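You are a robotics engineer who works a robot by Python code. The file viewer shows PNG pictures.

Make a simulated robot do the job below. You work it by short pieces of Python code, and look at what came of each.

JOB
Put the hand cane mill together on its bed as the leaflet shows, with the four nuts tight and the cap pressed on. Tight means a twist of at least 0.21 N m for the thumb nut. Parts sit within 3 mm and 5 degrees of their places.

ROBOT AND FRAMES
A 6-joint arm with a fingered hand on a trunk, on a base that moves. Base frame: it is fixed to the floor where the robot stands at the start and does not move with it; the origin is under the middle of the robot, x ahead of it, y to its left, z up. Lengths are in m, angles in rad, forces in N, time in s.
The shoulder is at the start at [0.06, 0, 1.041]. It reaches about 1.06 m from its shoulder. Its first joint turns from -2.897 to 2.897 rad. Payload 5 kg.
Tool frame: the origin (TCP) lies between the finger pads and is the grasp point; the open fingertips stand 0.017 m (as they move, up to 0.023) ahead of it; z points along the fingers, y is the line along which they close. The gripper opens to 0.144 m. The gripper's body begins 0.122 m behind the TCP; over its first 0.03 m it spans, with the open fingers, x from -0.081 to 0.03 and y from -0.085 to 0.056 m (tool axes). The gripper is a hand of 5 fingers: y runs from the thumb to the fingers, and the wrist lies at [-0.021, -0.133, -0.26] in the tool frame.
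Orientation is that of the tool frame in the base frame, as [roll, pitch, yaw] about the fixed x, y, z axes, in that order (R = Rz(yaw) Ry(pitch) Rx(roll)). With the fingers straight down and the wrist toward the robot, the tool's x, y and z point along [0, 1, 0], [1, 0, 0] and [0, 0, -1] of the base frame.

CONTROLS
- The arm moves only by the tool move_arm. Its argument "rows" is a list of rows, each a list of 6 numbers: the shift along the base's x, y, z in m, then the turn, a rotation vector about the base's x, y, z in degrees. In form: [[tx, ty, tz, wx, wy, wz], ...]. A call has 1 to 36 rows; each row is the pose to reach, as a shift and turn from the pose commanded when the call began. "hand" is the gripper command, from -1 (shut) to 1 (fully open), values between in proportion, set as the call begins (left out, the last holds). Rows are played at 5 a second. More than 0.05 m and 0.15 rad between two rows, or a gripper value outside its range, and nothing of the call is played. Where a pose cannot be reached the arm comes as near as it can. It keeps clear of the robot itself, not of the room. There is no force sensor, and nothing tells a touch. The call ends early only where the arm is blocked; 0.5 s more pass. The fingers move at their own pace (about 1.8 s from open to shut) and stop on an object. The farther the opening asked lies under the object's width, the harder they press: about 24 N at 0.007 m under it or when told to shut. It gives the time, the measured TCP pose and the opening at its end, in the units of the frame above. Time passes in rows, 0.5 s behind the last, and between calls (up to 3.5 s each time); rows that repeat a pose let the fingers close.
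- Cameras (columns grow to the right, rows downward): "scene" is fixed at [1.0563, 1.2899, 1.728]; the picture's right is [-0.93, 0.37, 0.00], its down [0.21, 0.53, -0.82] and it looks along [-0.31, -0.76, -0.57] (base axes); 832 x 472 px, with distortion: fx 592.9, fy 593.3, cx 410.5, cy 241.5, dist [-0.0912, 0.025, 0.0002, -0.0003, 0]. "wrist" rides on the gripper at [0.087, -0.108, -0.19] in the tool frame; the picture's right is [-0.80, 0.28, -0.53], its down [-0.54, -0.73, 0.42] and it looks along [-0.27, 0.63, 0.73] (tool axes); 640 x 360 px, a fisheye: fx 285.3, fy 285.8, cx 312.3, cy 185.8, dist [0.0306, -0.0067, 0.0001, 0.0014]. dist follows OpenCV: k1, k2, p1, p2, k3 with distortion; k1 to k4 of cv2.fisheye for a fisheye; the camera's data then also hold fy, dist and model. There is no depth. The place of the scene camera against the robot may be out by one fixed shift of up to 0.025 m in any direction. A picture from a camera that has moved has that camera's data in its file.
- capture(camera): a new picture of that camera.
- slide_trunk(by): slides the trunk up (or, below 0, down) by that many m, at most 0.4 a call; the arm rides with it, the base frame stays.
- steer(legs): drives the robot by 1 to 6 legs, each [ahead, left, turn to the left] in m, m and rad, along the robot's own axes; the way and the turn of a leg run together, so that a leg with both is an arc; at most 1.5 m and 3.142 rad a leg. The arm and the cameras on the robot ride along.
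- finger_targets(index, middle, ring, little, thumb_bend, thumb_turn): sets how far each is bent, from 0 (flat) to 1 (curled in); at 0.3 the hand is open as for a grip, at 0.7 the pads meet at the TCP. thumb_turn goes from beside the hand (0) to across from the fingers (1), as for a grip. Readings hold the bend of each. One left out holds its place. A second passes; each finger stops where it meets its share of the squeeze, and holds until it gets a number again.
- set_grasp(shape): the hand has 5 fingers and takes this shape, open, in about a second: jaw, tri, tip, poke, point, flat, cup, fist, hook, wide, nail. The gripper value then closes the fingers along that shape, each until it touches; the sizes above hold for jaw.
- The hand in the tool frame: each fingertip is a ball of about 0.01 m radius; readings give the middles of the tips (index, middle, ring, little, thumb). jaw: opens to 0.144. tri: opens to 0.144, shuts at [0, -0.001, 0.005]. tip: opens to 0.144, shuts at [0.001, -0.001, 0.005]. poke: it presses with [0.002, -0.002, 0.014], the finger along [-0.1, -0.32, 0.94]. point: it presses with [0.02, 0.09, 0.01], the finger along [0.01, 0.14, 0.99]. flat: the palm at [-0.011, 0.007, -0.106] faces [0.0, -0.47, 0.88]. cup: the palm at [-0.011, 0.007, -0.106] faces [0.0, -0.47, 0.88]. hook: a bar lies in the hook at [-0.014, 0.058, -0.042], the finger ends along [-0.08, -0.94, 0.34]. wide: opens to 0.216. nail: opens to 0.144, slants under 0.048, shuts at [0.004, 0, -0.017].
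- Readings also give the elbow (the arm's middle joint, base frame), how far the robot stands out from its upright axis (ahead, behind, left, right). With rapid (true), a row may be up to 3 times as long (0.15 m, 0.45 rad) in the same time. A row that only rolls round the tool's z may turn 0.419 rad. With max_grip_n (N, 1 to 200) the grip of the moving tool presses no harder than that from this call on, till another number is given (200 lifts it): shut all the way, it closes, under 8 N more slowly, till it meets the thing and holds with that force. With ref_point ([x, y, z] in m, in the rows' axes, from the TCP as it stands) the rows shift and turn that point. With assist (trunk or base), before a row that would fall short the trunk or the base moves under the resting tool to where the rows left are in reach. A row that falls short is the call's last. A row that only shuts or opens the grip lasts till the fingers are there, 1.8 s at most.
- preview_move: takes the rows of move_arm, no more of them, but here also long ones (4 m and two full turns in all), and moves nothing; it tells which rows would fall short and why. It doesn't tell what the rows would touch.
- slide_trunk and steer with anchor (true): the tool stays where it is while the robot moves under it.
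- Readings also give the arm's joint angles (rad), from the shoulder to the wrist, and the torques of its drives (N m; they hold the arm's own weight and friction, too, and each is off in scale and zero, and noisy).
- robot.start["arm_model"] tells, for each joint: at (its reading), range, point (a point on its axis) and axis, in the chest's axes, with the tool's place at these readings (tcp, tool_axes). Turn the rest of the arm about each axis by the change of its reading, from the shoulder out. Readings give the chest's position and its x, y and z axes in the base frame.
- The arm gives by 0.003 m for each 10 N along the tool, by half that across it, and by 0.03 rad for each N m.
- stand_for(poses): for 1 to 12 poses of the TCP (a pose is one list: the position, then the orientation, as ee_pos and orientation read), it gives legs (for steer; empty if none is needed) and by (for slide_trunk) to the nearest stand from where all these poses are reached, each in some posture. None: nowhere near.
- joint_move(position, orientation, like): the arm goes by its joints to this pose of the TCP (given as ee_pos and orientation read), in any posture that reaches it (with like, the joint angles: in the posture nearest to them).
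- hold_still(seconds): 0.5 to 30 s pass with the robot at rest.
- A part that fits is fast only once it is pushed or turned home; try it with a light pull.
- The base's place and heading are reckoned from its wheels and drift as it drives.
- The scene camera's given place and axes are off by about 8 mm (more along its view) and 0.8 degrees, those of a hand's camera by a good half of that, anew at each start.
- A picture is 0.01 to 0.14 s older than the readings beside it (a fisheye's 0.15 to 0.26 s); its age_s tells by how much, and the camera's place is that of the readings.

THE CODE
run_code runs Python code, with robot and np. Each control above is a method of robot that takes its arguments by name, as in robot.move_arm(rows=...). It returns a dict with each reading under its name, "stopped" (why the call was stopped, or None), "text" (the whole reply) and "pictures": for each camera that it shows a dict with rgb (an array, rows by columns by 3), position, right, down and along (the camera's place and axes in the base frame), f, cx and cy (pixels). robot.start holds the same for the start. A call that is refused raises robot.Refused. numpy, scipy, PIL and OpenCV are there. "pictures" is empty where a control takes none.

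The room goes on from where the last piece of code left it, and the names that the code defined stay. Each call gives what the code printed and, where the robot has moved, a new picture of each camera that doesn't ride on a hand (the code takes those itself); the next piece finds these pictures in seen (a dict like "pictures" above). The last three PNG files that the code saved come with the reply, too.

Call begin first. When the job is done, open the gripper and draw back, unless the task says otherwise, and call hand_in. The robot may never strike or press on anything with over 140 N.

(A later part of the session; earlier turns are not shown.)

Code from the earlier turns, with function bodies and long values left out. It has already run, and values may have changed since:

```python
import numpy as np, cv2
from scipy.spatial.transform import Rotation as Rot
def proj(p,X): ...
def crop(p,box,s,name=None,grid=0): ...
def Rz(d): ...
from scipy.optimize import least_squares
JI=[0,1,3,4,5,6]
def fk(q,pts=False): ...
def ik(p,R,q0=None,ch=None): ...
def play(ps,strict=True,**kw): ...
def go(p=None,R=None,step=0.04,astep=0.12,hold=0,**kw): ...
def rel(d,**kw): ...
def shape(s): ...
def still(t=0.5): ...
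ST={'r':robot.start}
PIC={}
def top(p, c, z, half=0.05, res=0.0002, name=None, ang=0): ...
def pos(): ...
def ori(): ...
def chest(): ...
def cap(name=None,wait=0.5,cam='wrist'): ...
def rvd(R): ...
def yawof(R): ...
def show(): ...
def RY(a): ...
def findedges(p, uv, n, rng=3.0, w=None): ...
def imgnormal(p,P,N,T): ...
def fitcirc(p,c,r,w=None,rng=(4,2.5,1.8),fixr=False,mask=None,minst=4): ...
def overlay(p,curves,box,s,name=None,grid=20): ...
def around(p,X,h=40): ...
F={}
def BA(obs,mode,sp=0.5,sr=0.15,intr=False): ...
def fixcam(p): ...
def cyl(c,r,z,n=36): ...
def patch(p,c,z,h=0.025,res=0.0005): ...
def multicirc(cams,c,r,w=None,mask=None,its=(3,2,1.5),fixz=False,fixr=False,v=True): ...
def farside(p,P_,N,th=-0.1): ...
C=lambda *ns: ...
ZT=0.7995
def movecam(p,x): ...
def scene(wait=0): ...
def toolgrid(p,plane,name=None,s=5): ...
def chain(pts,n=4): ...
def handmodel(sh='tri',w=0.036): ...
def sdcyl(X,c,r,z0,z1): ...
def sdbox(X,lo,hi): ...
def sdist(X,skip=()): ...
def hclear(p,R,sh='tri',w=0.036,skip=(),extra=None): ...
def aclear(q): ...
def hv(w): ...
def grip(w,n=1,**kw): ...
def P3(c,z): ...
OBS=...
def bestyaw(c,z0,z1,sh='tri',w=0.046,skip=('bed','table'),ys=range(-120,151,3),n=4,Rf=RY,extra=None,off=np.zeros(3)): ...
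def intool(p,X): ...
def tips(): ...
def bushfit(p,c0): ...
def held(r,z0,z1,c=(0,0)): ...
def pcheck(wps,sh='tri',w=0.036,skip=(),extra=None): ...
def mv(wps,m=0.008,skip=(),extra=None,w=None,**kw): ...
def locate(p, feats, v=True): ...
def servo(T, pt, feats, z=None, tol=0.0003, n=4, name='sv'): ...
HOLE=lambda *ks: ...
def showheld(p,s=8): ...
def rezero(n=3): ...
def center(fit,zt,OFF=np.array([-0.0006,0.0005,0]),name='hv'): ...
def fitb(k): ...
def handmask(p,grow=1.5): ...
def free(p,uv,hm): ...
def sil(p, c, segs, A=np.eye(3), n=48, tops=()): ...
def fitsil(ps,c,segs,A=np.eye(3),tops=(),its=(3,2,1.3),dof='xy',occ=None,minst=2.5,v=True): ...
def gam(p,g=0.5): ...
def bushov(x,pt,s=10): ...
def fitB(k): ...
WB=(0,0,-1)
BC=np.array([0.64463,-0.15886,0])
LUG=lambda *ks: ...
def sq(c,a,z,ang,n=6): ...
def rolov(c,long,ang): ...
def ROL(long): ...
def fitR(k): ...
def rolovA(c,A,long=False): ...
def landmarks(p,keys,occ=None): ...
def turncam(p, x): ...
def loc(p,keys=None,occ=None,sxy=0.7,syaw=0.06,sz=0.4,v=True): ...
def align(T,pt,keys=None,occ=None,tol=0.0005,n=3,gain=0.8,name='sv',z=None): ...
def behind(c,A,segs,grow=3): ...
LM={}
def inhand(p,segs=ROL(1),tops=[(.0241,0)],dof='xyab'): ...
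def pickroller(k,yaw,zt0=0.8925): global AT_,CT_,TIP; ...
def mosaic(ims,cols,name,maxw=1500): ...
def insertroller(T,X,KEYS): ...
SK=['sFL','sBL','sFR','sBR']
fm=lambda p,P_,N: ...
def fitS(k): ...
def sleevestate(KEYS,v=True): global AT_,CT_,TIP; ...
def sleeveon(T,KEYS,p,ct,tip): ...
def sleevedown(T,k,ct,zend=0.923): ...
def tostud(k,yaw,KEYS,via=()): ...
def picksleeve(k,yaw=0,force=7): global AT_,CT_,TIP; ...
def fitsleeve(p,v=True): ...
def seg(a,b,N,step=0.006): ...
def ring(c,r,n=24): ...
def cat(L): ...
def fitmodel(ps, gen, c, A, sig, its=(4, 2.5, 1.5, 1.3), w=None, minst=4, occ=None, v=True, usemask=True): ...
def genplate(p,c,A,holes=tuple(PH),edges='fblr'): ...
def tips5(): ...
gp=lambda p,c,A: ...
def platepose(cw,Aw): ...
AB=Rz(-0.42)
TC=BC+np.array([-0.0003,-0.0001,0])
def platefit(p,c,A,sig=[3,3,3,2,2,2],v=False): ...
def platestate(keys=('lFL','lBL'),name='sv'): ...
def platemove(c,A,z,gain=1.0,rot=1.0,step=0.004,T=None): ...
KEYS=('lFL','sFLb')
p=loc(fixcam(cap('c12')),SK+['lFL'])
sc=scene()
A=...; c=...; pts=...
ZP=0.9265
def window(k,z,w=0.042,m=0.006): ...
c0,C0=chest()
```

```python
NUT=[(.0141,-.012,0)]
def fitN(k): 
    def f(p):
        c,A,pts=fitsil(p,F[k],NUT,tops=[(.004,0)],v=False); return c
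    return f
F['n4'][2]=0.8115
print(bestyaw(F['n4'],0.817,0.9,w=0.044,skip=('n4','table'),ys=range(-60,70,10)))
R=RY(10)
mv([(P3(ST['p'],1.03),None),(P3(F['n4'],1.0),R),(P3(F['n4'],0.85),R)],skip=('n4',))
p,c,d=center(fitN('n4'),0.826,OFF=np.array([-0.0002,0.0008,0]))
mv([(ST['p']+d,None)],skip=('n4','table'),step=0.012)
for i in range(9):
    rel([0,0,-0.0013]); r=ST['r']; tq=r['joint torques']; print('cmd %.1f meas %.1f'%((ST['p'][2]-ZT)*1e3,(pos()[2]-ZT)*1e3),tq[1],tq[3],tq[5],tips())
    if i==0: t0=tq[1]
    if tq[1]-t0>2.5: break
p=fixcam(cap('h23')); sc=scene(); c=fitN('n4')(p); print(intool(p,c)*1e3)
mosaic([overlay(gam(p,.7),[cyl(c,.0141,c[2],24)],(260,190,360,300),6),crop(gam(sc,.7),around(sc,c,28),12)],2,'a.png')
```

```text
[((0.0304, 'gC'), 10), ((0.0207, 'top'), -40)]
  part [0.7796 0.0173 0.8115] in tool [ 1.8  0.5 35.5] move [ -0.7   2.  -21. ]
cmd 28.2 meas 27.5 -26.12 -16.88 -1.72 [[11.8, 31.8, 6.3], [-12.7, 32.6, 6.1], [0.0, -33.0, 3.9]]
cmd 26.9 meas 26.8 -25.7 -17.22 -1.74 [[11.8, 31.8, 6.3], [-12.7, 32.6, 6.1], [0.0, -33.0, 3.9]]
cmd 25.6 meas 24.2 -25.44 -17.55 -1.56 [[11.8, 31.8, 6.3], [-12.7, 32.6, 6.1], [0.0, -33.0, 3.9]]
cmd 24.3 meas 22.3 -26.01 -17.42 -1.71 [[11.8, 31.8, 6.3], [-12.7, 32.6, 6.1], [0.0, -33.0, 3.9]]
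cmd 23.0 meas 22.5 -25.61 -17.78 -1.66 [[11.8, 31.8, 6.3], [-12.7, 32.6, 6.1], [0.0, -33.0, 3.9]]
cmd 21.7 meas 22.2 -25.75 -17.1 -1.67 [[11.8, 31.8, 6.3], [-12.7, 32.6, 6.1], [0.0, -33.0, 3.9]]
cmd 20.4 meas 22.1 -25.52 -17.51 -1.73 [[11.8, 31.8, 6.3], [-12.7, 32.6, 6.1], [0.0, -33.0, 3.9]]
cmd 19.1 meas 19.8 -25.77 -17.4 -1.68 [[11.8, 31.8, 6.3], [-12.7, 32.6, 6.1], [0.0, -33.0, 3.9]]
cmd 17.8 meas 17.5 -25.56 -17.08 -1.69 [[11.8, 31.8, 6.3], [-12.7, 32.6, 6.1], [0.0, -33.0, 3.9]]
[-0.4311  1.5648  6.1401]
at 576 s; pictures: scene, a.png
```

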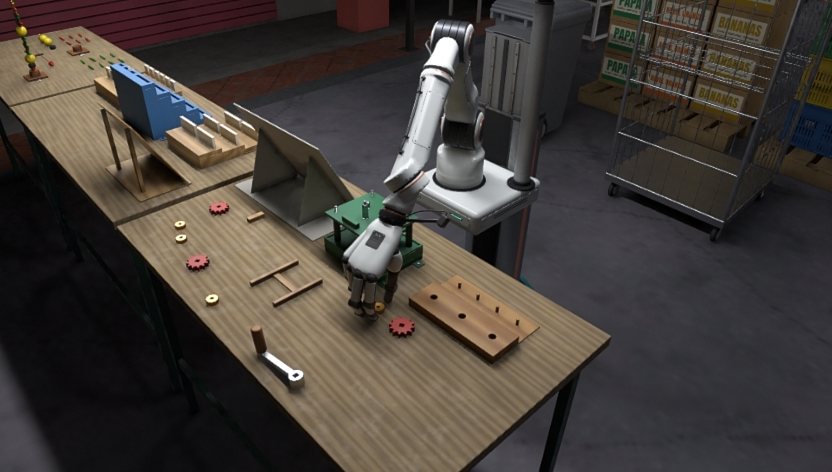

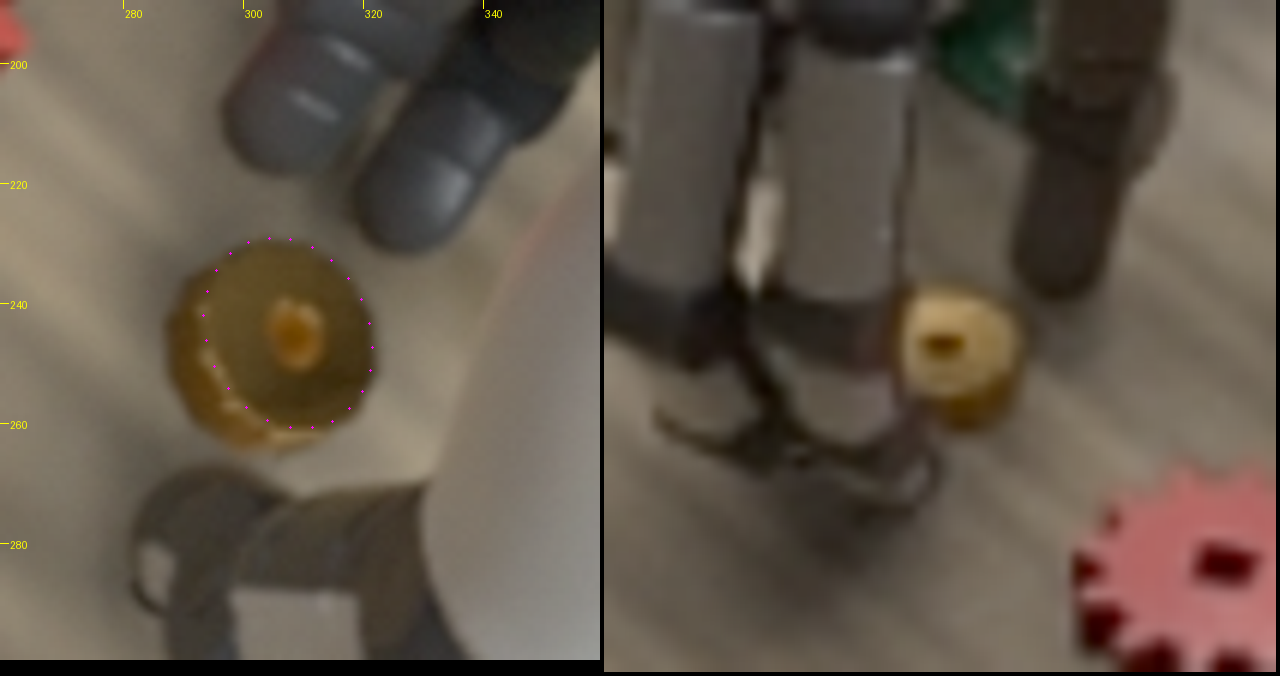

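```python
for i in range(6):
    rel([0,0,-0.001]); r=ST['r']; tq=r['joint torques']; print('cmd %.1f meas %.1f'%((ST['p'][2]-ZT)*1e3,(pos()[2]-ZT)*1e3),tq[1],tq[3],tq[5],tips())
    if tq[1]-t0>2.5: break
```

```text
cmd 16.8 meas 17.1 -24.38 -16.4 -1.46 [[12.1, 33.0, 5.3], [-11.7, 32.3, 5.2], [0.0, -33.0, 3.9]]
cmd 15.8 meas 17.0 -23.46 -15.7 -1.23 [[12.9, 31.8, 5.7], [-12.5, 32.4, 6.6], [-0.4, -32.3, 4.0]]
at 578 s; pictures: scene
```

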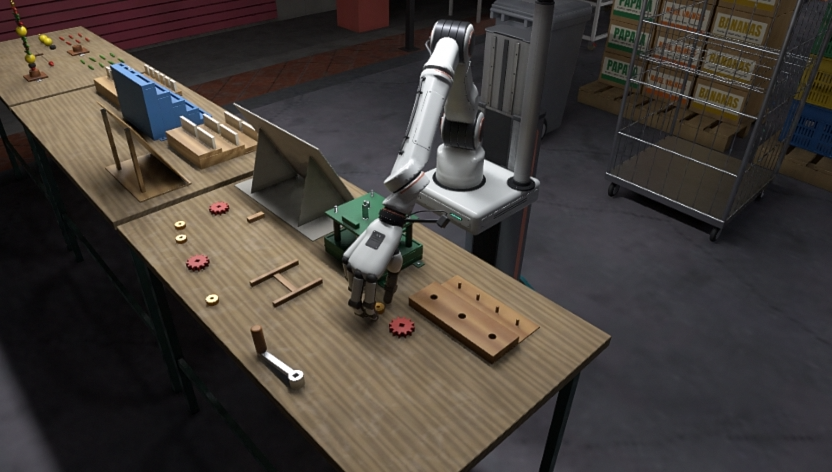

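```python
rel([0.0006,0,0.0019]); show()
p=fixcam(cap('h24')); c=fitN('n4')(p); c0=intool(p,c); print(c0*1e3)
grip(0,1,max_grip_n=7); still(1); print(tips()); show()
def nutfit(p,ct,dof='xy'):
    c,A,pts=fitsil(p,p['tp']+p['tR']@ct,NUT,tops=[(.004,0)],dof=dof,v=False)
    cb,r,res,fr=fitcirc(p,c,.004,None,rng=(2,1.5,1.2),fixr=True)
    print('  nut in tool',(intool(p,c)*1e3).round(2),'bore',(intool(p,cb)*1e3).round(2),round(res,2),round(fr,2)); return c,cb,pts
def nutov(p,c,s=8): return overlay(gam(p,.6),[cyl(c,.0141,c[2],24),cyl(c,.0141,c[2]-.012,24),cyl(c,.004,c[2],10)],(272,210,342,280),s)
p=fixcam(cap('h25')); c,cb,pts=nutfit(p,c0); I0=nutov(p,c)
rel([0,0,0.03],step=0.008); print(tips()); del OBS['n4']
p=fixcam(cap('h26')); c,cb,pts=nutfit(p,c0); sc=scene()
mosaic([I0,nutov(p,c),overlay(gam(sc,.7),[cyl(c,.0141,c[2],16)],around(sc,c,20),12)],3,'a.png')
```

```text
t 578.5 pos [0.7799 0.0175 0.8181] err mm [ 0.1 -0.1  0.9] rot err [0.23 0.01 0.18] yaw 10.2 w 0.0452 q [-0.48  0.42  0.    1.81 -0.66  0.39  0.69] 
[-0.5969  0.3963  6.1561]
[[11.3, 16.8, 4.8], [-13.3, 19.6, 5.2], [-0.3, -23.3, 3.8]]
t 581.5 pos [0.7791 0.0163 0.8172] err mm [-0.7 -1.3  0. ] rot err [0.21 0.13 0.18] yaw 10.2 w 0.0195 q [-0.48  0.42  0.    1.81 -0.66  0.39  0.69] 
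  nut in tool [-0.79  0.21  6.16] bore [-0.86  0.48  6.16] 0.3 0.54
[[13.4, 16.9, 4.7], [-13.3, 19.6, 5.2], [-0.3, -23.3, 3.8]]
  nut in tool [-0.53  0.86  6.16] bore [-0.13  1.05  6.16] 0.26 0.71
at 584 s; pictures: scene, a.png
```

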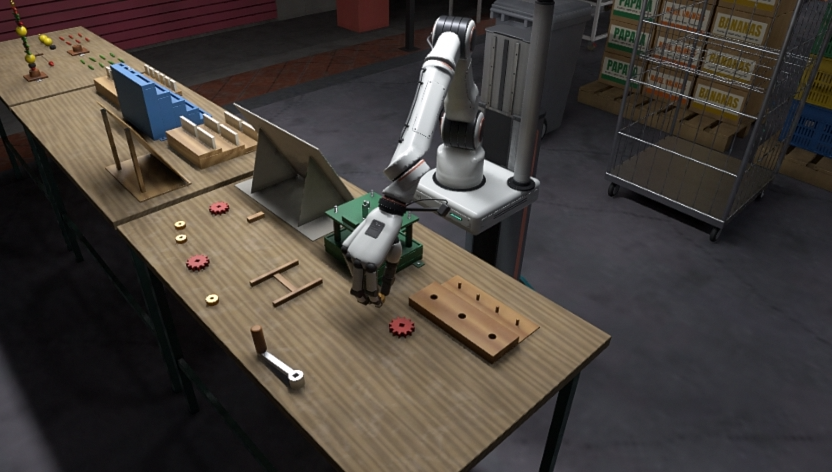

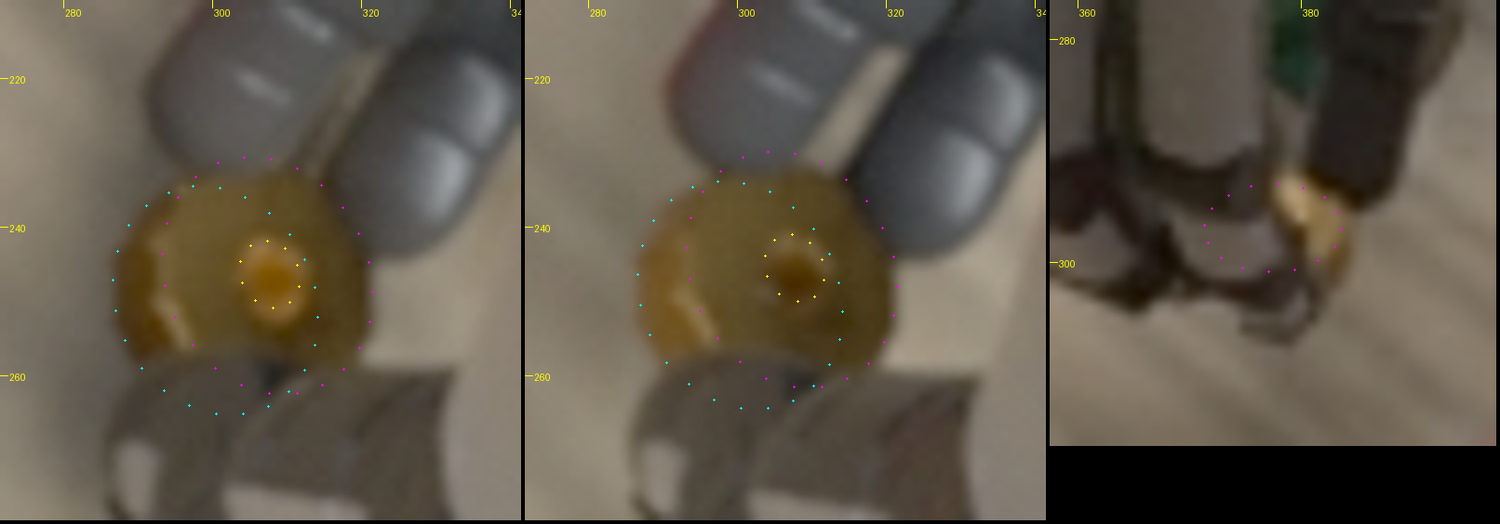

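```python
def borec(p,ct,r=.0035):
    # centre of the dark bore by a blob fit
    X=p['tp']+p['tR']@ct; im=top(gam(p,1),X,X[2],0.008,0.0002).astype(float); return im
h24=fixcam(PIC['h24']); h26=fixcam(PIC['h26'])
CT_=c0.copy(); T=F['sBL']; R=RY(70)
mv([(P3(ST['p'],1.0),None),(P3(T,0.99)-R@CT_,R),(P3(T,0.975)-R@CT_,R)]); 
p=loc(fixcam(cap('h27')),SK+['lFL','lBL'])
mosaic([nutov(x,x['tp']+x['tR']@c0) for x in(h24,h26,p)],3,'a.png')
overlay(gam(p,.7),[cyl(F[k],.003,.9428,10) for k in SK],(130,150,380,360),4,'b.png');
```

```text
loc [-0.56 -0.08 -0.01 -0.    0.    0.  ] {'sFL': 0.03}
at 587 s; pictures: scene, a.png, b.png
```

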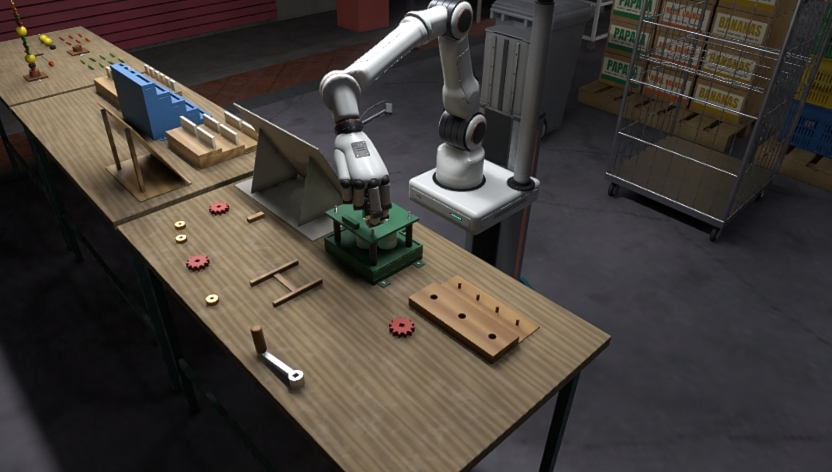

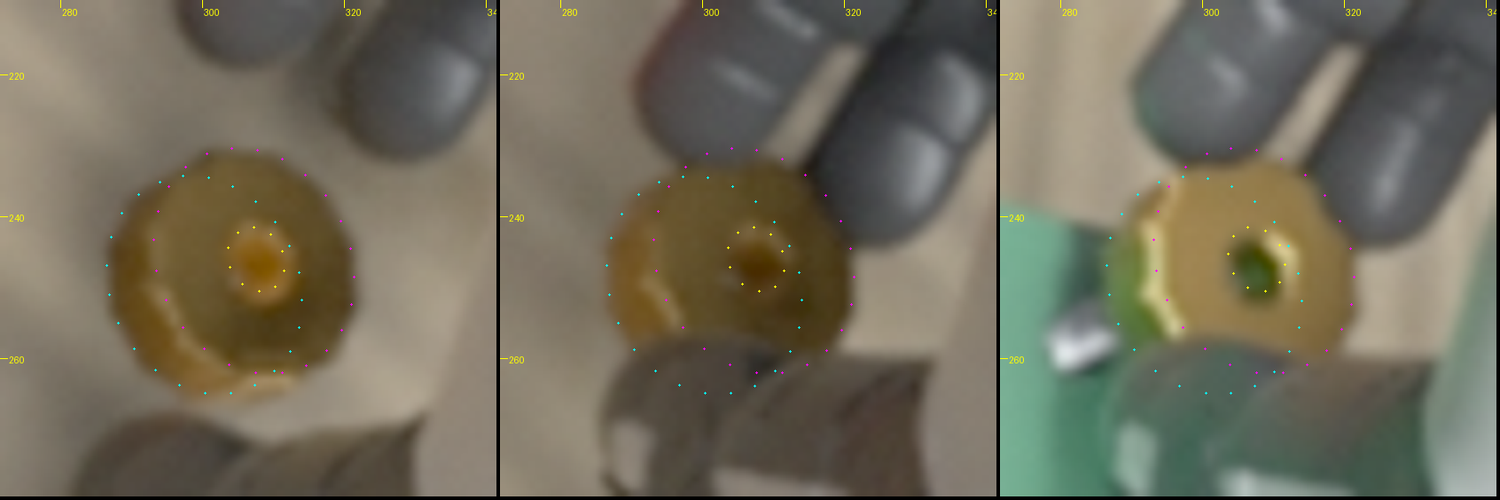

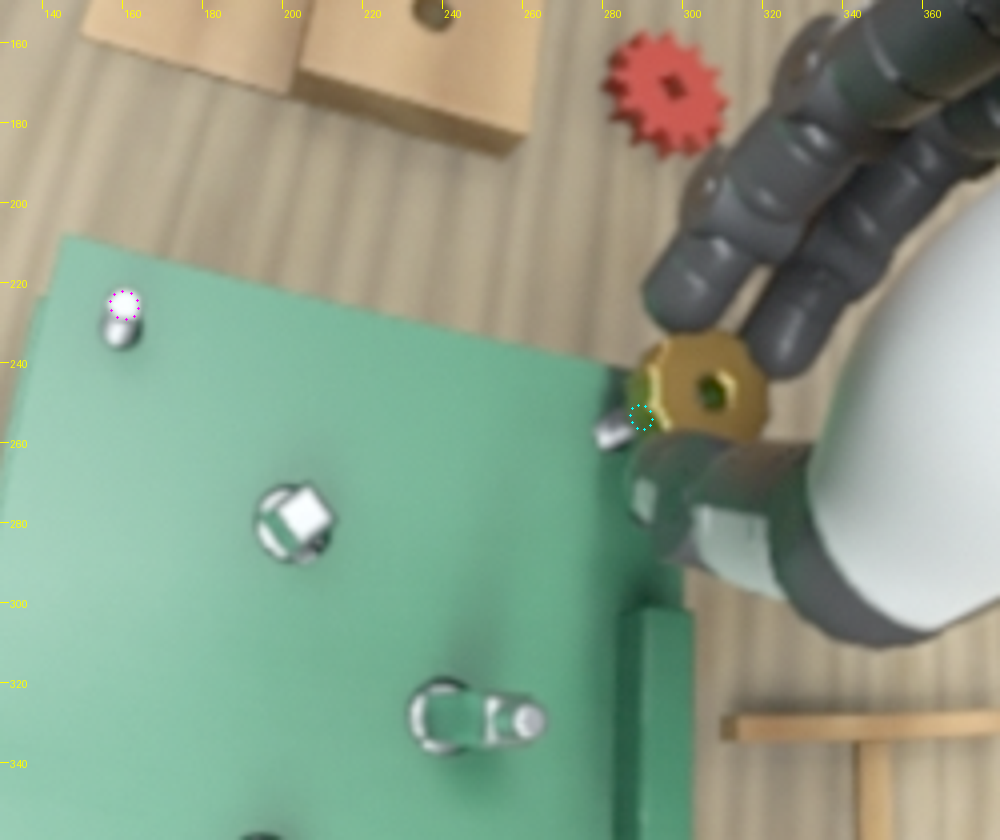

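```python
CT_=np.array([-0.0011,0.0002,0.0062]); KEYS=['sFL']
def tq(): return np.array(ST['r']['joint torques'])
def jac():
    q=np.array(ST['r']['joint angles']); p0,Ra=fk(q); J=[]
    for i in JI:
        q2=q.copy(); q2[i]+=1e-5; p1,Rb=fk(q2); J.append(np.r_[(p1-p0)/1e-5,Rot.from_matrix(Rb@Ra.T).as_rotvec()/1e-5])
    Cx=chest()[1]; J=np.array(J).T; return np.vstack([Cx@J[:3],Cx@J[3:]])
TS=np.array([.12,.2,.2,.04,.04,.03])
def fz(t0):
    # upward force on the tool from the change of the drive torques
    a=jac()[2]/TS; return float(-(a@((tq()-t0)[JI]/TS))/(a@a))
rel([0,0,0.9575-(p['tp']+p['tR']@CT_)[2]],step=0.006)
p,X=align(T,CT_,KEYS,n=3,tol=0.0006)
rel(P3((T-X)*0.5,-0.001)); t0=tq()
for i in range(9):
    rel([0,0,-0.0018]); X=pos()+ori()@CT_; f=fz(t0); print('nut top cmd %.1f meas %.1f'%((ST['p'][2]-CT_[2])*1e3,X[2]*1e3),((X-T)[:2]*1e3).round(1),'F %.1f'%f,tips())
    if f>3: break
p=loc(fixcam(cap('h28')),KEYS); sc=scene(); X=p['tp']+p['tR']@CT_
mosaic([overlay(gam(p,.6),[cyl(X,.0141,X[2],24),cyl(X,.004,X[2],10),cyl(T,.003,T[2],10)],(272,210,342,280),9),overlay(gam(sc,.7),[cyl(X,.0141,X[2],16)],around(sc,X,20),15)],2,'a.png')
```

```text
loc [ 0.12 -0.88 -0.08 -0.   -0.    0.01] {'sFL': 0.05}
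  point [ 0.7064 -0.0887  0.9574] off mm [-1.38  1.28  0.  ]
  loc [ 0.19 -0.56 -0.06 -0.   -0.    0.01] {'sFL': 0.03}
  point [ 0.7046 -0.0879  0.9575] off mm [0.42 0.49 0.  ]
  loc [-0.41 -1.03 -0.09 -0.   -0.    0.01] {'sFL': 0.05}
  point [ 0.7056 -0.0873  0.9573] off mm [-0.6  -0.19  0.  ]
nut top cmd 954.5 meas 955.2 [-0.5  1.1] F 0.2 [[11.4, 17.1, 6.2], [-12.3, 19.3, 5.0], [0.2, -23.6, 4.3]]
nut top cmd 952.7 meas 953.5 [ 0.4 -0.9] F 0.5 [[11.4, 17.1, 6.2], [-12.3, 19.3, 5.0], [0.2, -23.6, 4.3]]
nut top cmd 950.9 meas 951.6 [-0.4  0.4] F 0.2 [[11.4, 17.1, 6.2], [-12.3, 19.3, 5.0], [0.2, -23.6, 4.3]]
nut top cmd 949.1 meas 949.6 [0.1 2.2] F 0.1 [[11.4, 17.1, 6.2], [-12.3, 19.3, 5.0], [0.2, -23.6, 4.3]]
nut top cmd 947.3 meas 948.1 [ 0.1 -0.9] F 1.1 [[11.4, 17.1, 6.2], [-12.3, 19.3, 5.0], [0.2, -23.6, 4.3]]
nut top cmd 945.5 meas 945.2 [-0.4  0.2] F 1.7 [[11.4, 17.1, 6.2], [-12.3, 19.3, 5.0], [0.2, -23.6, 4.3]]
nut top cmd 943.7 meas 944.7 [-0.8  0.2] F 3.4 [[11.4, 17.1, 6.2], [-12.3, 19.3, 5.0], [-1.2, -22.3, 4.9]]
  loc [-0.43 -1.14 -0.1  -0.   -0.    0.01] {'sFL': 0.05}
at 596 s; pictures: scene, a.png
```

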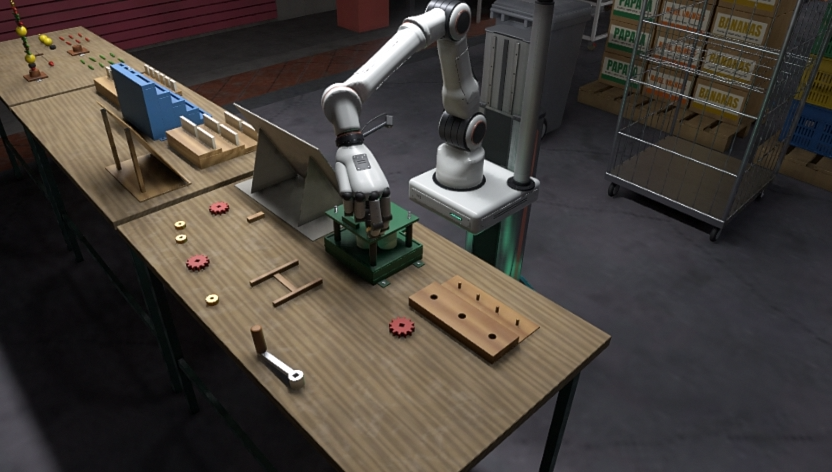

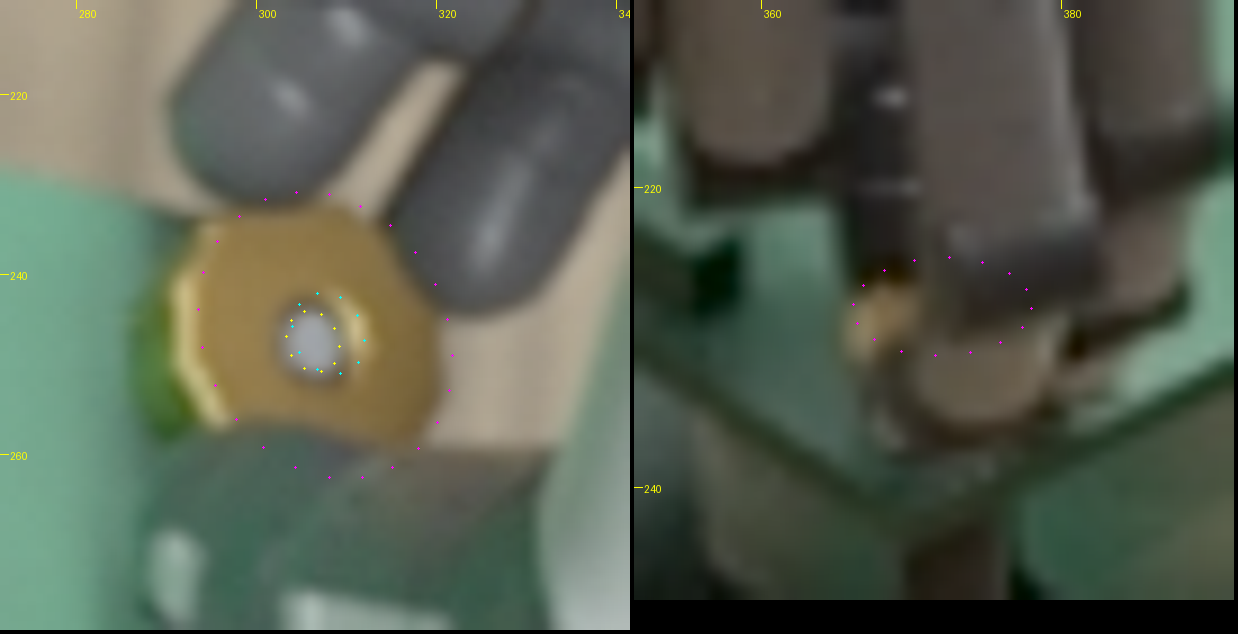

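```python
def wrench(t0):
    J=jac(); w=-np.linalg.solve(J.T,(tq()-t0)[JI]); return w
def turn(y1,dz=0.0,pt=None,step=8.,**kw):
    pt=CT_ if pt is None else pt
    y0=yawof(ST['R']); dy=(y1-y0+180)%360-180; X=ST['p']+ST['R']@pt; n=max(1,int(np.ceil(abs(dy)/step)))
    ps=[]
    for i in range(1,n+1):
        R=Rz(dy*i/n)@ST['R']; ps.append((X+[0,0,dz*i/n]-R@pt,R))
    return play(ps,**kw)
def nutpic(p,T,z=0.945,s=0.00012,h=0.02):
    # seen from above, in the hand's own axes, so that slip shows
    X=p['tp']+p['tR']@CT_; return top(gam(p,.6),X,X[2],h,s,ang=yawof(p['tR']))
ims=[nutpic(p,T)]
for y in (40,10,-20):
    turn(y,-0.0002); show(); print('   ',tq(),tips()); p=fixcam(cap('sv')); ims.append(nutpic(p,T))
mosaic(ims,4,'a.png')
```

```text
t 596.9 pos [ 0.7041 -0.0847  0.9523] err mm [0.8 0.8 2.6] rot err [0.2  0.29 0.21] yaw 40.2 w 0.0191 q [-0.19  0.03  0.    1.97  0.34  0.74 -1.05] 
    [ -0.61 -17.96   0.05 -16.2    1.19  -0.46   0.22] [[12.0, 16.6, 6.2], [-12.8, 18.8, 5.2], [-1.3, -22.4, 3.4]]
t 598.6 pos [ 0.7036 -0.0864  0.9515] err mm [-0.1 -1.2  2. ] rot err [ 0.28 -0.28  0.18] yaw 10.2 w 0.0179 q [-0.35 -0.04  0.    2.04 -0.35  0.58  0.16] 
    [ -0.92 -15.67  -0.1  -17.04   0.17  -1.28   0.21] [[13.0, 16.7, 5.9], [-12.6, 19.1, 4.9], [-0.3, -21.5, 4.5]]
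t 600.2 pos [ 0.7042 -0.0861  0.9514] err mm [-0.1 -1.   2.1] rot err [ 0.43 -0.5   0.22] yaw -19.8 w 0.0186 q [-0.5   0.03  0.    1.97 -0.92  0.93  1.  ] 
    [ -1.34 -16.89   0.   -16.2   -0.55  -0.78   0.04] [[11.9, 17.1, 5.7], [-12.3, 19.7, 5.2], [-0.3, -21.5, 4.5]]
at 601 s; pictures: scene, a.png
```

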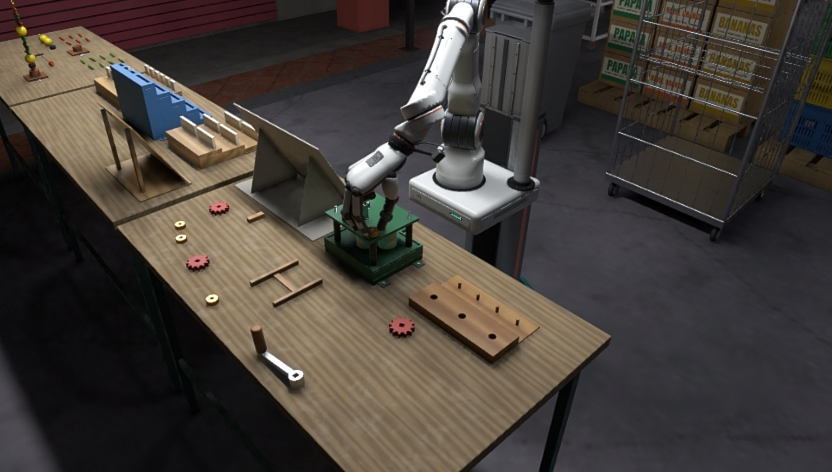

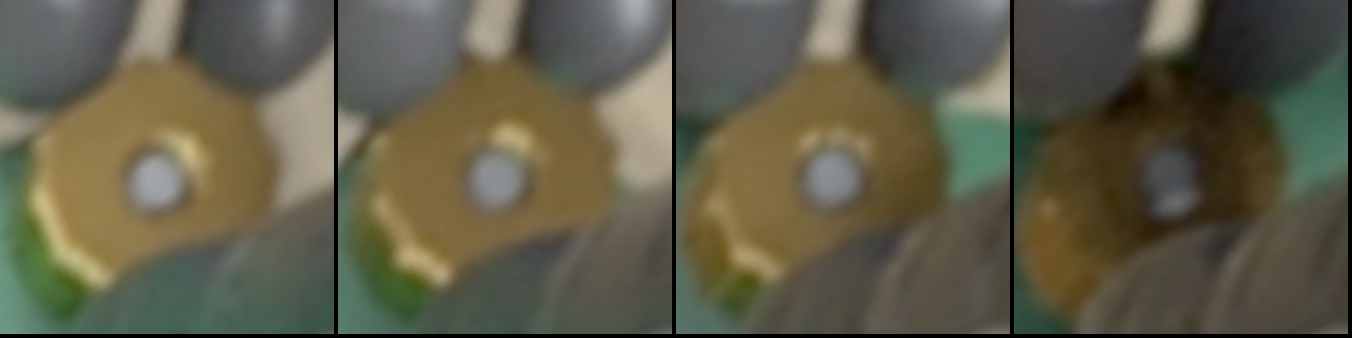

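```python
def nutmeas(p,T,z0,plot=False):
    # height with the axis known, and the angle of the 12 corners
    best=None
    hm=handmask(p); zs=z0
    for it,g in enumerate((3,2,1.5)):
        c=P3(T,zs); P_,N,T_=sil(p,c,NUT,n=120); uv,n=imgnormal(p,P_+c,N,T_); ok=free(p,uv,hm)&(P_[:,2]>-0.001)
        P2,N2,T2=ring([0,0,0],.0141,120); uv,n=imgnormal(p,P2+c,N2,T2); ok=free(p,uv,hm)&farside(p,P2+c,N2,-0.05)
        e,st=findedges(p,uv[ok],n[ok],g); k=st>3; e,n,Pk,Nk=e[k],n[ok][k],P2[ok][k],N2[ok][k]; a=np.arctan2(Nk[:,1],Nk[:,0])
        s=least_squares(lambda x:((proj(p,Pk+c+[0,0,x[0]*1e-3]+Nk*1e-3*(x[1]*np.cos(12*a)+x[2]*np.sin(12*a))[:,None])-e)*n).sum(1),[0,0,0.],loss='cauchy',f_scale=.35); zs+=s.x[0]*1e-3
    return zs,np.degrees(np.arctan2(s.x[2],s.x[1]))/12%30,np.hypot(s.x[1],s.x[2]),len(e)
grip(0.044,3)
OBS['nBL']=('c',T,0.0141,0.92,0.945)
mv([(ST['p']+[0,0,0.012],None)],skip=('nBL','sBL','SBL','top'),m=0.004)
ims=[]
for y in (25,70):
    turn(y); p=loc(fixcam(cap('sv')),KEYS+['sBL']); z,ph,am,n=nutmeas(p,T,0.945); print(y,z,ph,am,n)
    ims.append(overlay(gam(p,.6),[cyl(T,.0141,z,36),cyl(T,.0141,z-.012,36),cyl(T,.003,T[2],10)],around(p,P3(T,z),28),10))
sc=scene(); ims.append(overlay(gam(sc,.7),[cyl(T,.0141,z,16)],around(sc,T,20),14))
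mosaic(ims,3,'a.png')
```

```text
loc [-0.13 -0.43  1.27 -0.    0.    0.03] {'sFL': 0.3, 'sBL': 0.44}
25 0.9447131201187663 21.747997626207145 0.1615289476215587 65
  loc [ 0.31 -0.46  0.56 -0.   -0.02  0.08] {'sFL': 0.38, 'sBL': 0.67}
70 0.9444408455353218 18.514243031734402 0.16812668841519088 65
at 608 s; pictures: scene, a.png
```

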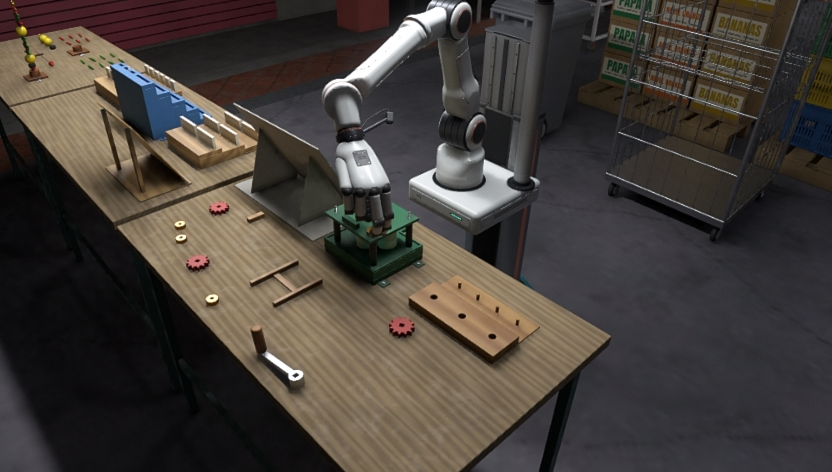

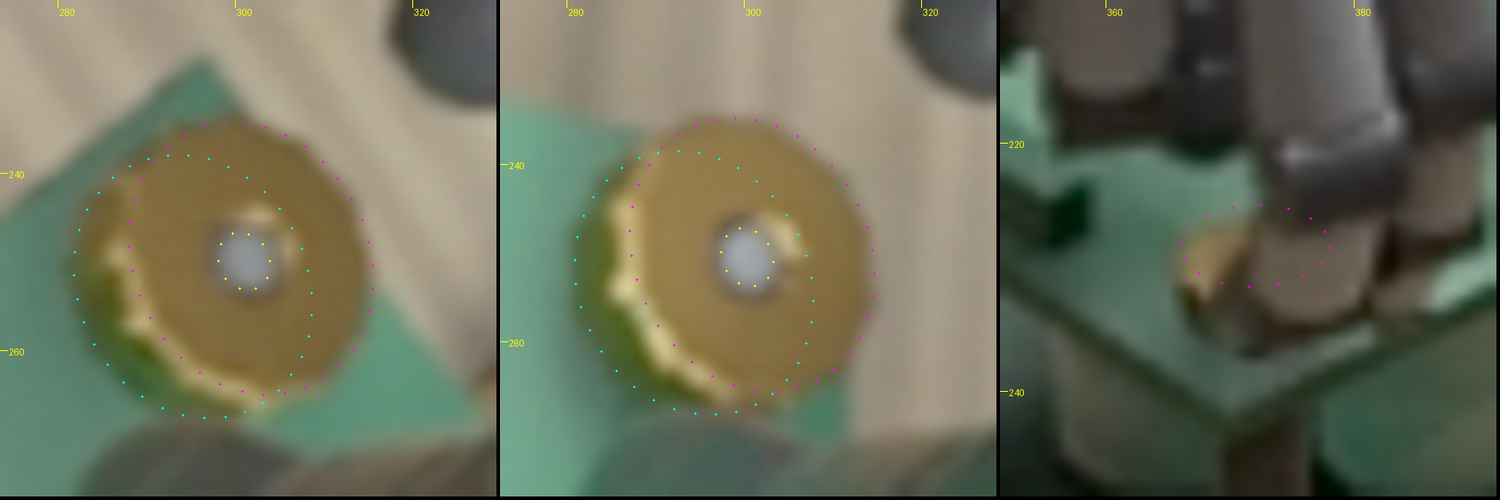

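```python
GP=np.array([-0.0004,0.0004,0.0])
def nutstate(T,z0,keys):
    p=loc(fixcam(cap('sv')),keys,v=False); z,ph,am,n=nutmeas(p,T,z0); return p,z,ph,am
def stroke(T,y0,y1,ztop,force=12,dz=-0.0004,keys=None,log=True,wo=0.042,zmin=0.9447):
    zt=max(ztop+0.004,zmin)
    turn(y0,pt=GP,step=8.5)
    go(P3(T,zt)-ST['R']@GP+CO,step=0.006)
    grip(0,1,max_grip_n=force); still(0.5); t1=tips(); ta=tq()
    turn(y1,max(dz,zmin-zt),pt=GP,step=8); tb=tq(); e=(pos()-ST['p'])*1e3; re=rvd(ori()@ST['R'].T); t2=tips()
    grip(wo,3); tc=tq(); re2=rvd(ori()@ST['R'].T)
    J=jac(); w=-np.linalg.solve(J.T,(tb-tc)[JI])
    rel([0,0,0.004])
    p,z,ph,am=nutstate(T,ztop,keys)
    if log: print('top %.4f phase %.1f (%.2f) | F'%(z,ph,am),w[:3].round(1),'M',w[3:].round(2),'wind %.2f'%(re-re2)[2],'err',e.round(1),'tipx',[round(b[0]-a[0],1) for a,b in zip(t1,t2)])
    return p,z,ph
CO=np.array([0,0.0004,0])
z=0.9445; KEYS=['sFL','sBL']
for i in range(4):
    p,z,ph=stroke(T,75,-25,z,keys=KEYS)
overlay(gam(p,.6),[cyl(T,.0141,z,36),cyl(T,.0141,z-.012,36),cyl(T,.003,T[2],10)],around(p,P3(T,z),35),8,'a.png');
```

```text
top 0.9439 phase 20.0 (0.28) | F [-2.8 -0.2 -1.5] M [ 0.14 -0.83  0.21] wind -0.17 err [ 0.3  0.7 -1.4] tipx [0.6, 0.0, -1.0]
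top 0.9427 phase 12.0 (0.14) | F [ 0.9  0.5 -1.2] M [-0.04  0.08 -0.01] wind -0.17 err [ 1.  -0.3 -0.7] tipx [-0.7, 0.0, -0.8]
top 0.9421 phase 1.9 (0.23) | F [-1.  -1.3 -1.6] M [ 0.43 -0.01  0.34] wind -0.17 err [-0.1 -0.1 -0.4] tipx [1.0, 1.1, -2.2]
top 0.9432 phase 17.8 (0.16) | F [-2.7 -1.1 -1.5] M [ 0.35 -0.91  0.35] wind -0.12 err [-0.1  0.9 -0.2] tipx [-1.0, 1.0, -1.0]
at 654 s; pictures: scene, a.png
```

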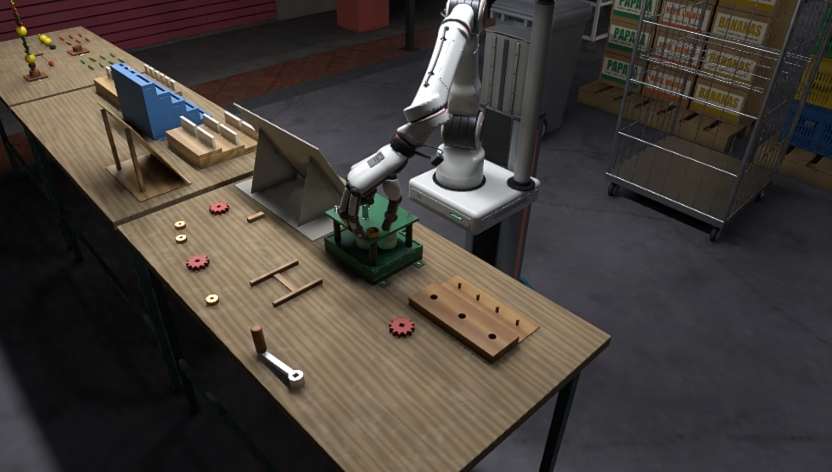

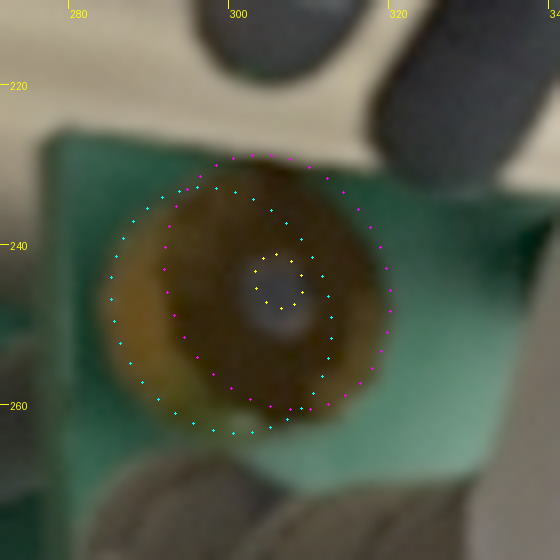

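```python
def nutstate(T,z0,keys):
    p=loc(fixcam(cap('sv')),keys,v=False)
    c,r,res,fr=fitcirc(p,T,.003,WB,rng=(2.5,1.8,1.3),fixr=True,minst=2,mask=lambda P_,N,uv:farside(p,P_,N,-0.3))
    if res<0.35 and np.linalg.norm(c-T)<0.002: p=turncam(p,np.r_[(T-c)*1e3,0,0,0])
    else: print('   (stud top not fitted)')
    z,ph,am,n=nutmeas(p,T,z0); return p,z,ph,am
def stroke(T,y0,y1,ztop,force=12,dz=-0.0005,keys=None,wo=0.042,zmin=0.9447,ym=None):
    zt=max(ztop+0.004,zmin)
    turn(y0,pt=GP,step=8.5)
    go(P3(T,zt)-ST['R']@GP+CO,step=0.006)
    grip(0,1,max_grip_n=force); still(0.5); t1=tips()
    turn(y1,max(dz,zmin-zt),pt=GP,step=8); still(0.5); tb=tq(); e=(pos()-ST['p'])*1e3; re=rvd(ori()@ST['R'].T); t2=tips()
    grip(wo,3); tc=tq(); re2=rvd(ori()@ST['R'].T)
    J=jac(); w=-np.linalg.solve(J.T,(tb-tc)[JI])
    rel([0,0,0.005]); turn(y0 if ym is None else ym,pt=GP,step=8.5)
    p,z,ph,am=nutstate(T,ztop,keys)
    print('top %.4f phase %.1f (%.2f) | F'%(z,ph,am),w[:3].round(1),'M',w[3:].round(2),'dt6 %.2f wind %.2f'%((tb-tc)[6],(re-re2)[2]),'ez %.1f'%e[2],'tipx',[round(b[0]-a[0],1) for a,b in zip(t1,t2)])
    return p,z,ph
KEYS=['sFL']; z=0.942
for i in range(4):
    p,z,ph=stroke(T,75,-25,z,keys=KEYS)
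overlay(gam(p,.6),[cyl(T,.0141,z,36),cyl(T,.0141,z-.012,36),cyl(T,.003,T[2],10)],around(p,P3(T,z),35),8,'a.png');
```

```text
(stud top not fitted)
top 0.9424 phase 11.8 (0.14) | F [-1.9 -5.1 -1.5] M [ 0.41 -0.88  0.32] dt6 0.08 wind -0.00 ez -0.3 tipx [0.6, -0.7, -0.8]
top 0.9403 phase 3.6 (0.22) | F [-1.9 -2.8 -0.7] M [ 0.39 -0.52  0.3 ] dt6 0.08 wind 0.00 ez 0.3 tipx [-1.5, -0.4, 0.0]
top 0.9402 phase 1.7 (0.30) | F [-5.9 -5.3 -2.7] M [ 0.44 -0.91  0.4 ] dt6 0.30 wind 0.00 ez -1.7 tipx [-1.6, 0.0, 0.0]
top 0.9404 phase 27.7 (0.14) | F [-5.  -3.4 -1. ] M [ 0.37 -0.61  0.32] dt6 0.22 wind 0.00 ez -0.1 tipx [-0.6, -1.0, -0.9]
at 705 s; pictures: scene, a.png
```

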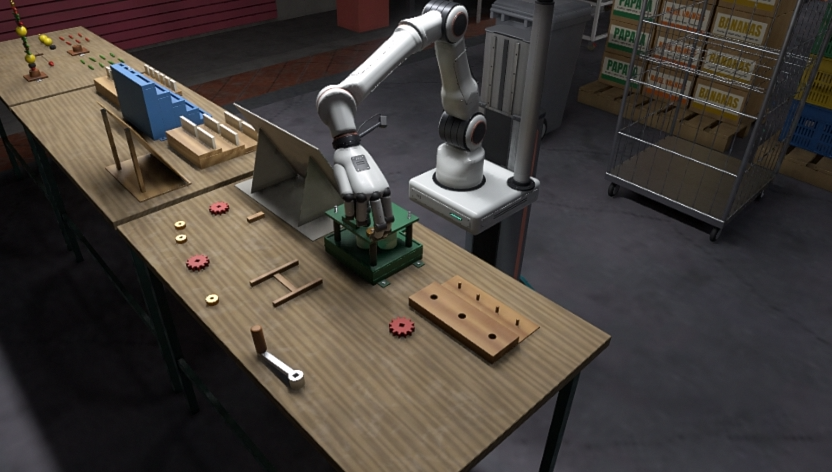

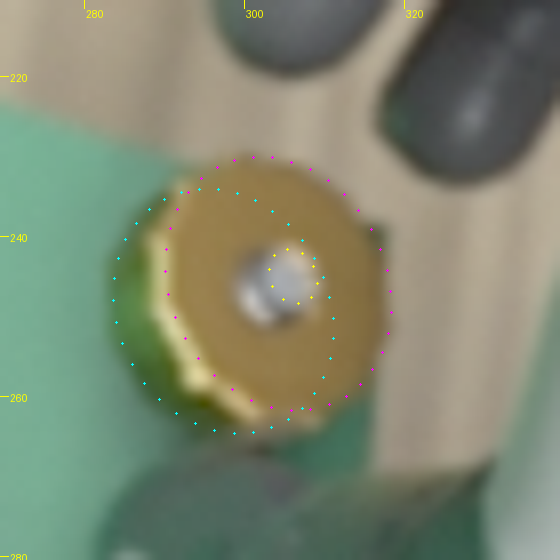

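```python
z=0.9403
go(P3(T,0.9447)-ST['R']@GP+CO,step=0.006); t0=tq()
grip(0,1,max_grip_n=20); still(0.5); print(tips(),(tq()-t0).round(2)); ims=[]
for y in (75,67,59,51,43,35):
    if y!=75: turn(y,pt=GP,step=4)
    p=fixcam(cap('sv')); print(y,'yaw err %.2f'%rvd(p['tR']@ST['R'].T)[2],tq(),tips())
    ims.append(top(gam(p,.6),T,z,0.021,0.00014))
grip(0.042,3); print(tq()); rel([0,0,0.005]); turn(75,pt=GP)
p,z,ph,am=nutstate(T,z,KEYS); print(z,ph,am)
mosaic(ims,6,'a.png',1800)
```

```text
[[12.2, 17.6, 4.9], [-13.5, 20.0, 5.3], [1.2, -22.5, 4.0]] [-0.09  0.39 -0.06 -0.53  0.05 -0.27 -0.04]
75 yaw err -0.06 [  0.35 -21.83   0.02 -18.01   2.52   0.44   0.13] [[12.2, 17.6, 4.9], [-11.8, 19.7, 4.4], [1.2, -22.5, 4.0]]
67 yaw err 0.26 [  0.18 -22.69  -0.1  -19.28   2.69   0.2    0.11] [[13.2, 18.7, 4.6], [-11.4, 19.1, 5.0], [0.5, -21.9, 3.9]]
59 yaw err 0.00 [  0.32 -20.72  -0.1  -18.87   2.26  -0.27   0.09] [[13.2, 18.7, 4.6], [-11.4, 19.1, 5.0], [0.5, -21.9, 3.9]]
51 yaw err 0.40 [  0.29 -21.3   -0.17 -21.03   2.38  -0.77   0.15] [[12.3, 18.5, 5.4], [-11.4, 19.1, 5.0], [0.5, -21.9, 3.9]]
43 yaw err 0.05 [ -0.1  -19.86  -0.07 -20.27   1.91  -1.35   0.15] [[12.0, 16.4, 5.2], [-11.5, 19.5, 4.8], [0.5, -21.9, 3.9]]
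35 yaw err 0.22 [  0.82 -19.98   0.08 -21.     1.33  -1.8    0.1 ] [[12.0, 16.4, 5.2], [-12.0, 20.2, 5.2], [-1.2, -22.5, 3.9]]
[  0.37 -18.59   0.   -18.67   1.14  -1.28   0.12]
0.9401029502986468 14.6953629108642 0.24277695246762043
at 719 s; pictures: scene, a.png
```

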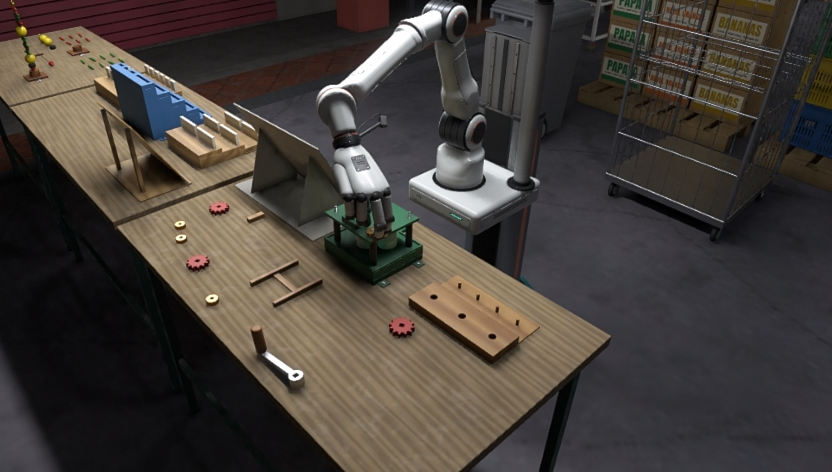

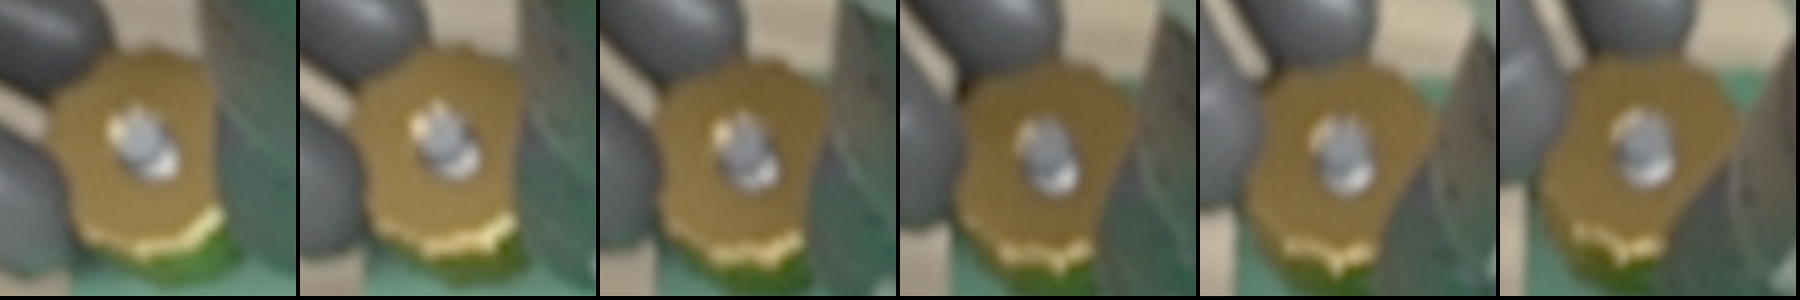

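```python
def stroke(T,y0,y1,ztop,force=20,keys=None,wo=0.042,zmin=0.9447,ym=None,n=4,pics=False):
    zt=max(ztop+0.004,zmin)
    turn(y0,pt=GP,step=8.5)
    go(P3(T,zt)-ST['R']@GP+CO,step=0.006); b6=tq()[6]
    grip(0,1,max_grip_n=force); still(0.5); L=[tq()[6]]; ims=[]
    for y in np.linspace(y0,y1,n+1)[1:]:
        turn(y,max(-0.0006*abs(y0-y1)/100,zmin-zt)/n,pt=GP,step=7); L.append(tq()[6])
        if pics: ims.append(top(gam(fixcam(cap('sv')),.6),T,ztop,0.021,0.00014))
    t2=tips(); grip(wo,3); a6=tq()[6]
    rel([0,0,0.005]); turn(y0 if ym is None else ym,pt=GP,step=8.5)
    p,z,ph,am=nutstate(T,ztop,keys)
    print('top %.4f phase %.1f (%.2f) | t6 open %.2f %.2f held'%(z,ph,am,b6,a6),np.round(L,2),t2)
    return p,z,ph,np.array(L)-(a6+b6)/2,ims
for i in range(4):
    p,z,ph,L,_=stroke(T,75,-25,z,keys=KEYS)
    if np.abs(L[-2:]).min()>0.25: break
overlay(gam(p,.6),[cyl(T,.0141,z,36),cyl(T,.0141,z-.012,36),cyl(T,.003,T[2],10)],around(p,P3(T,z),35),8,'a.png');
```

```text
top 0.9404 phase 9.2 (0.18) | t6 open 0.12 0.11 held [0.15 0.31 0.38 0.29 0.46] [[12.2, 17.9, 5.5], [-12.9, 18.7, 4.7], [-0.4, -21.1, 4.7]]
top 0.9407 phase 4.6 (0.27) | t6 open 0.11 0.13 held [0.14 0.22 0.16 0.19 0.18] [[11.4, 17.1, 5.2], [-12.1, 19.5, 5.4], [-0.2, -21.6, 3.8]]
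top 0.9406 phase 4.1 (0.15) | t6 open 0.09 0.13 held [0.08 0.1  0.18 0.05 0.13] [[12.0, 17.0, 4.7], [-12.3, 19.9, 5.7], [-1.5, -20.9, 2.9]]
top 0.9402 phase 24.9 (0.05) | t6 open 0.10 0.11 held [0.1  0.12 0.07 0.03 0.02] [[13.6, 17.8, 4.3], [-12.9, 20.2, 5.1], [0.8, -20.2, 3.0]]
at 772 s; pictures: scene, a.png
```

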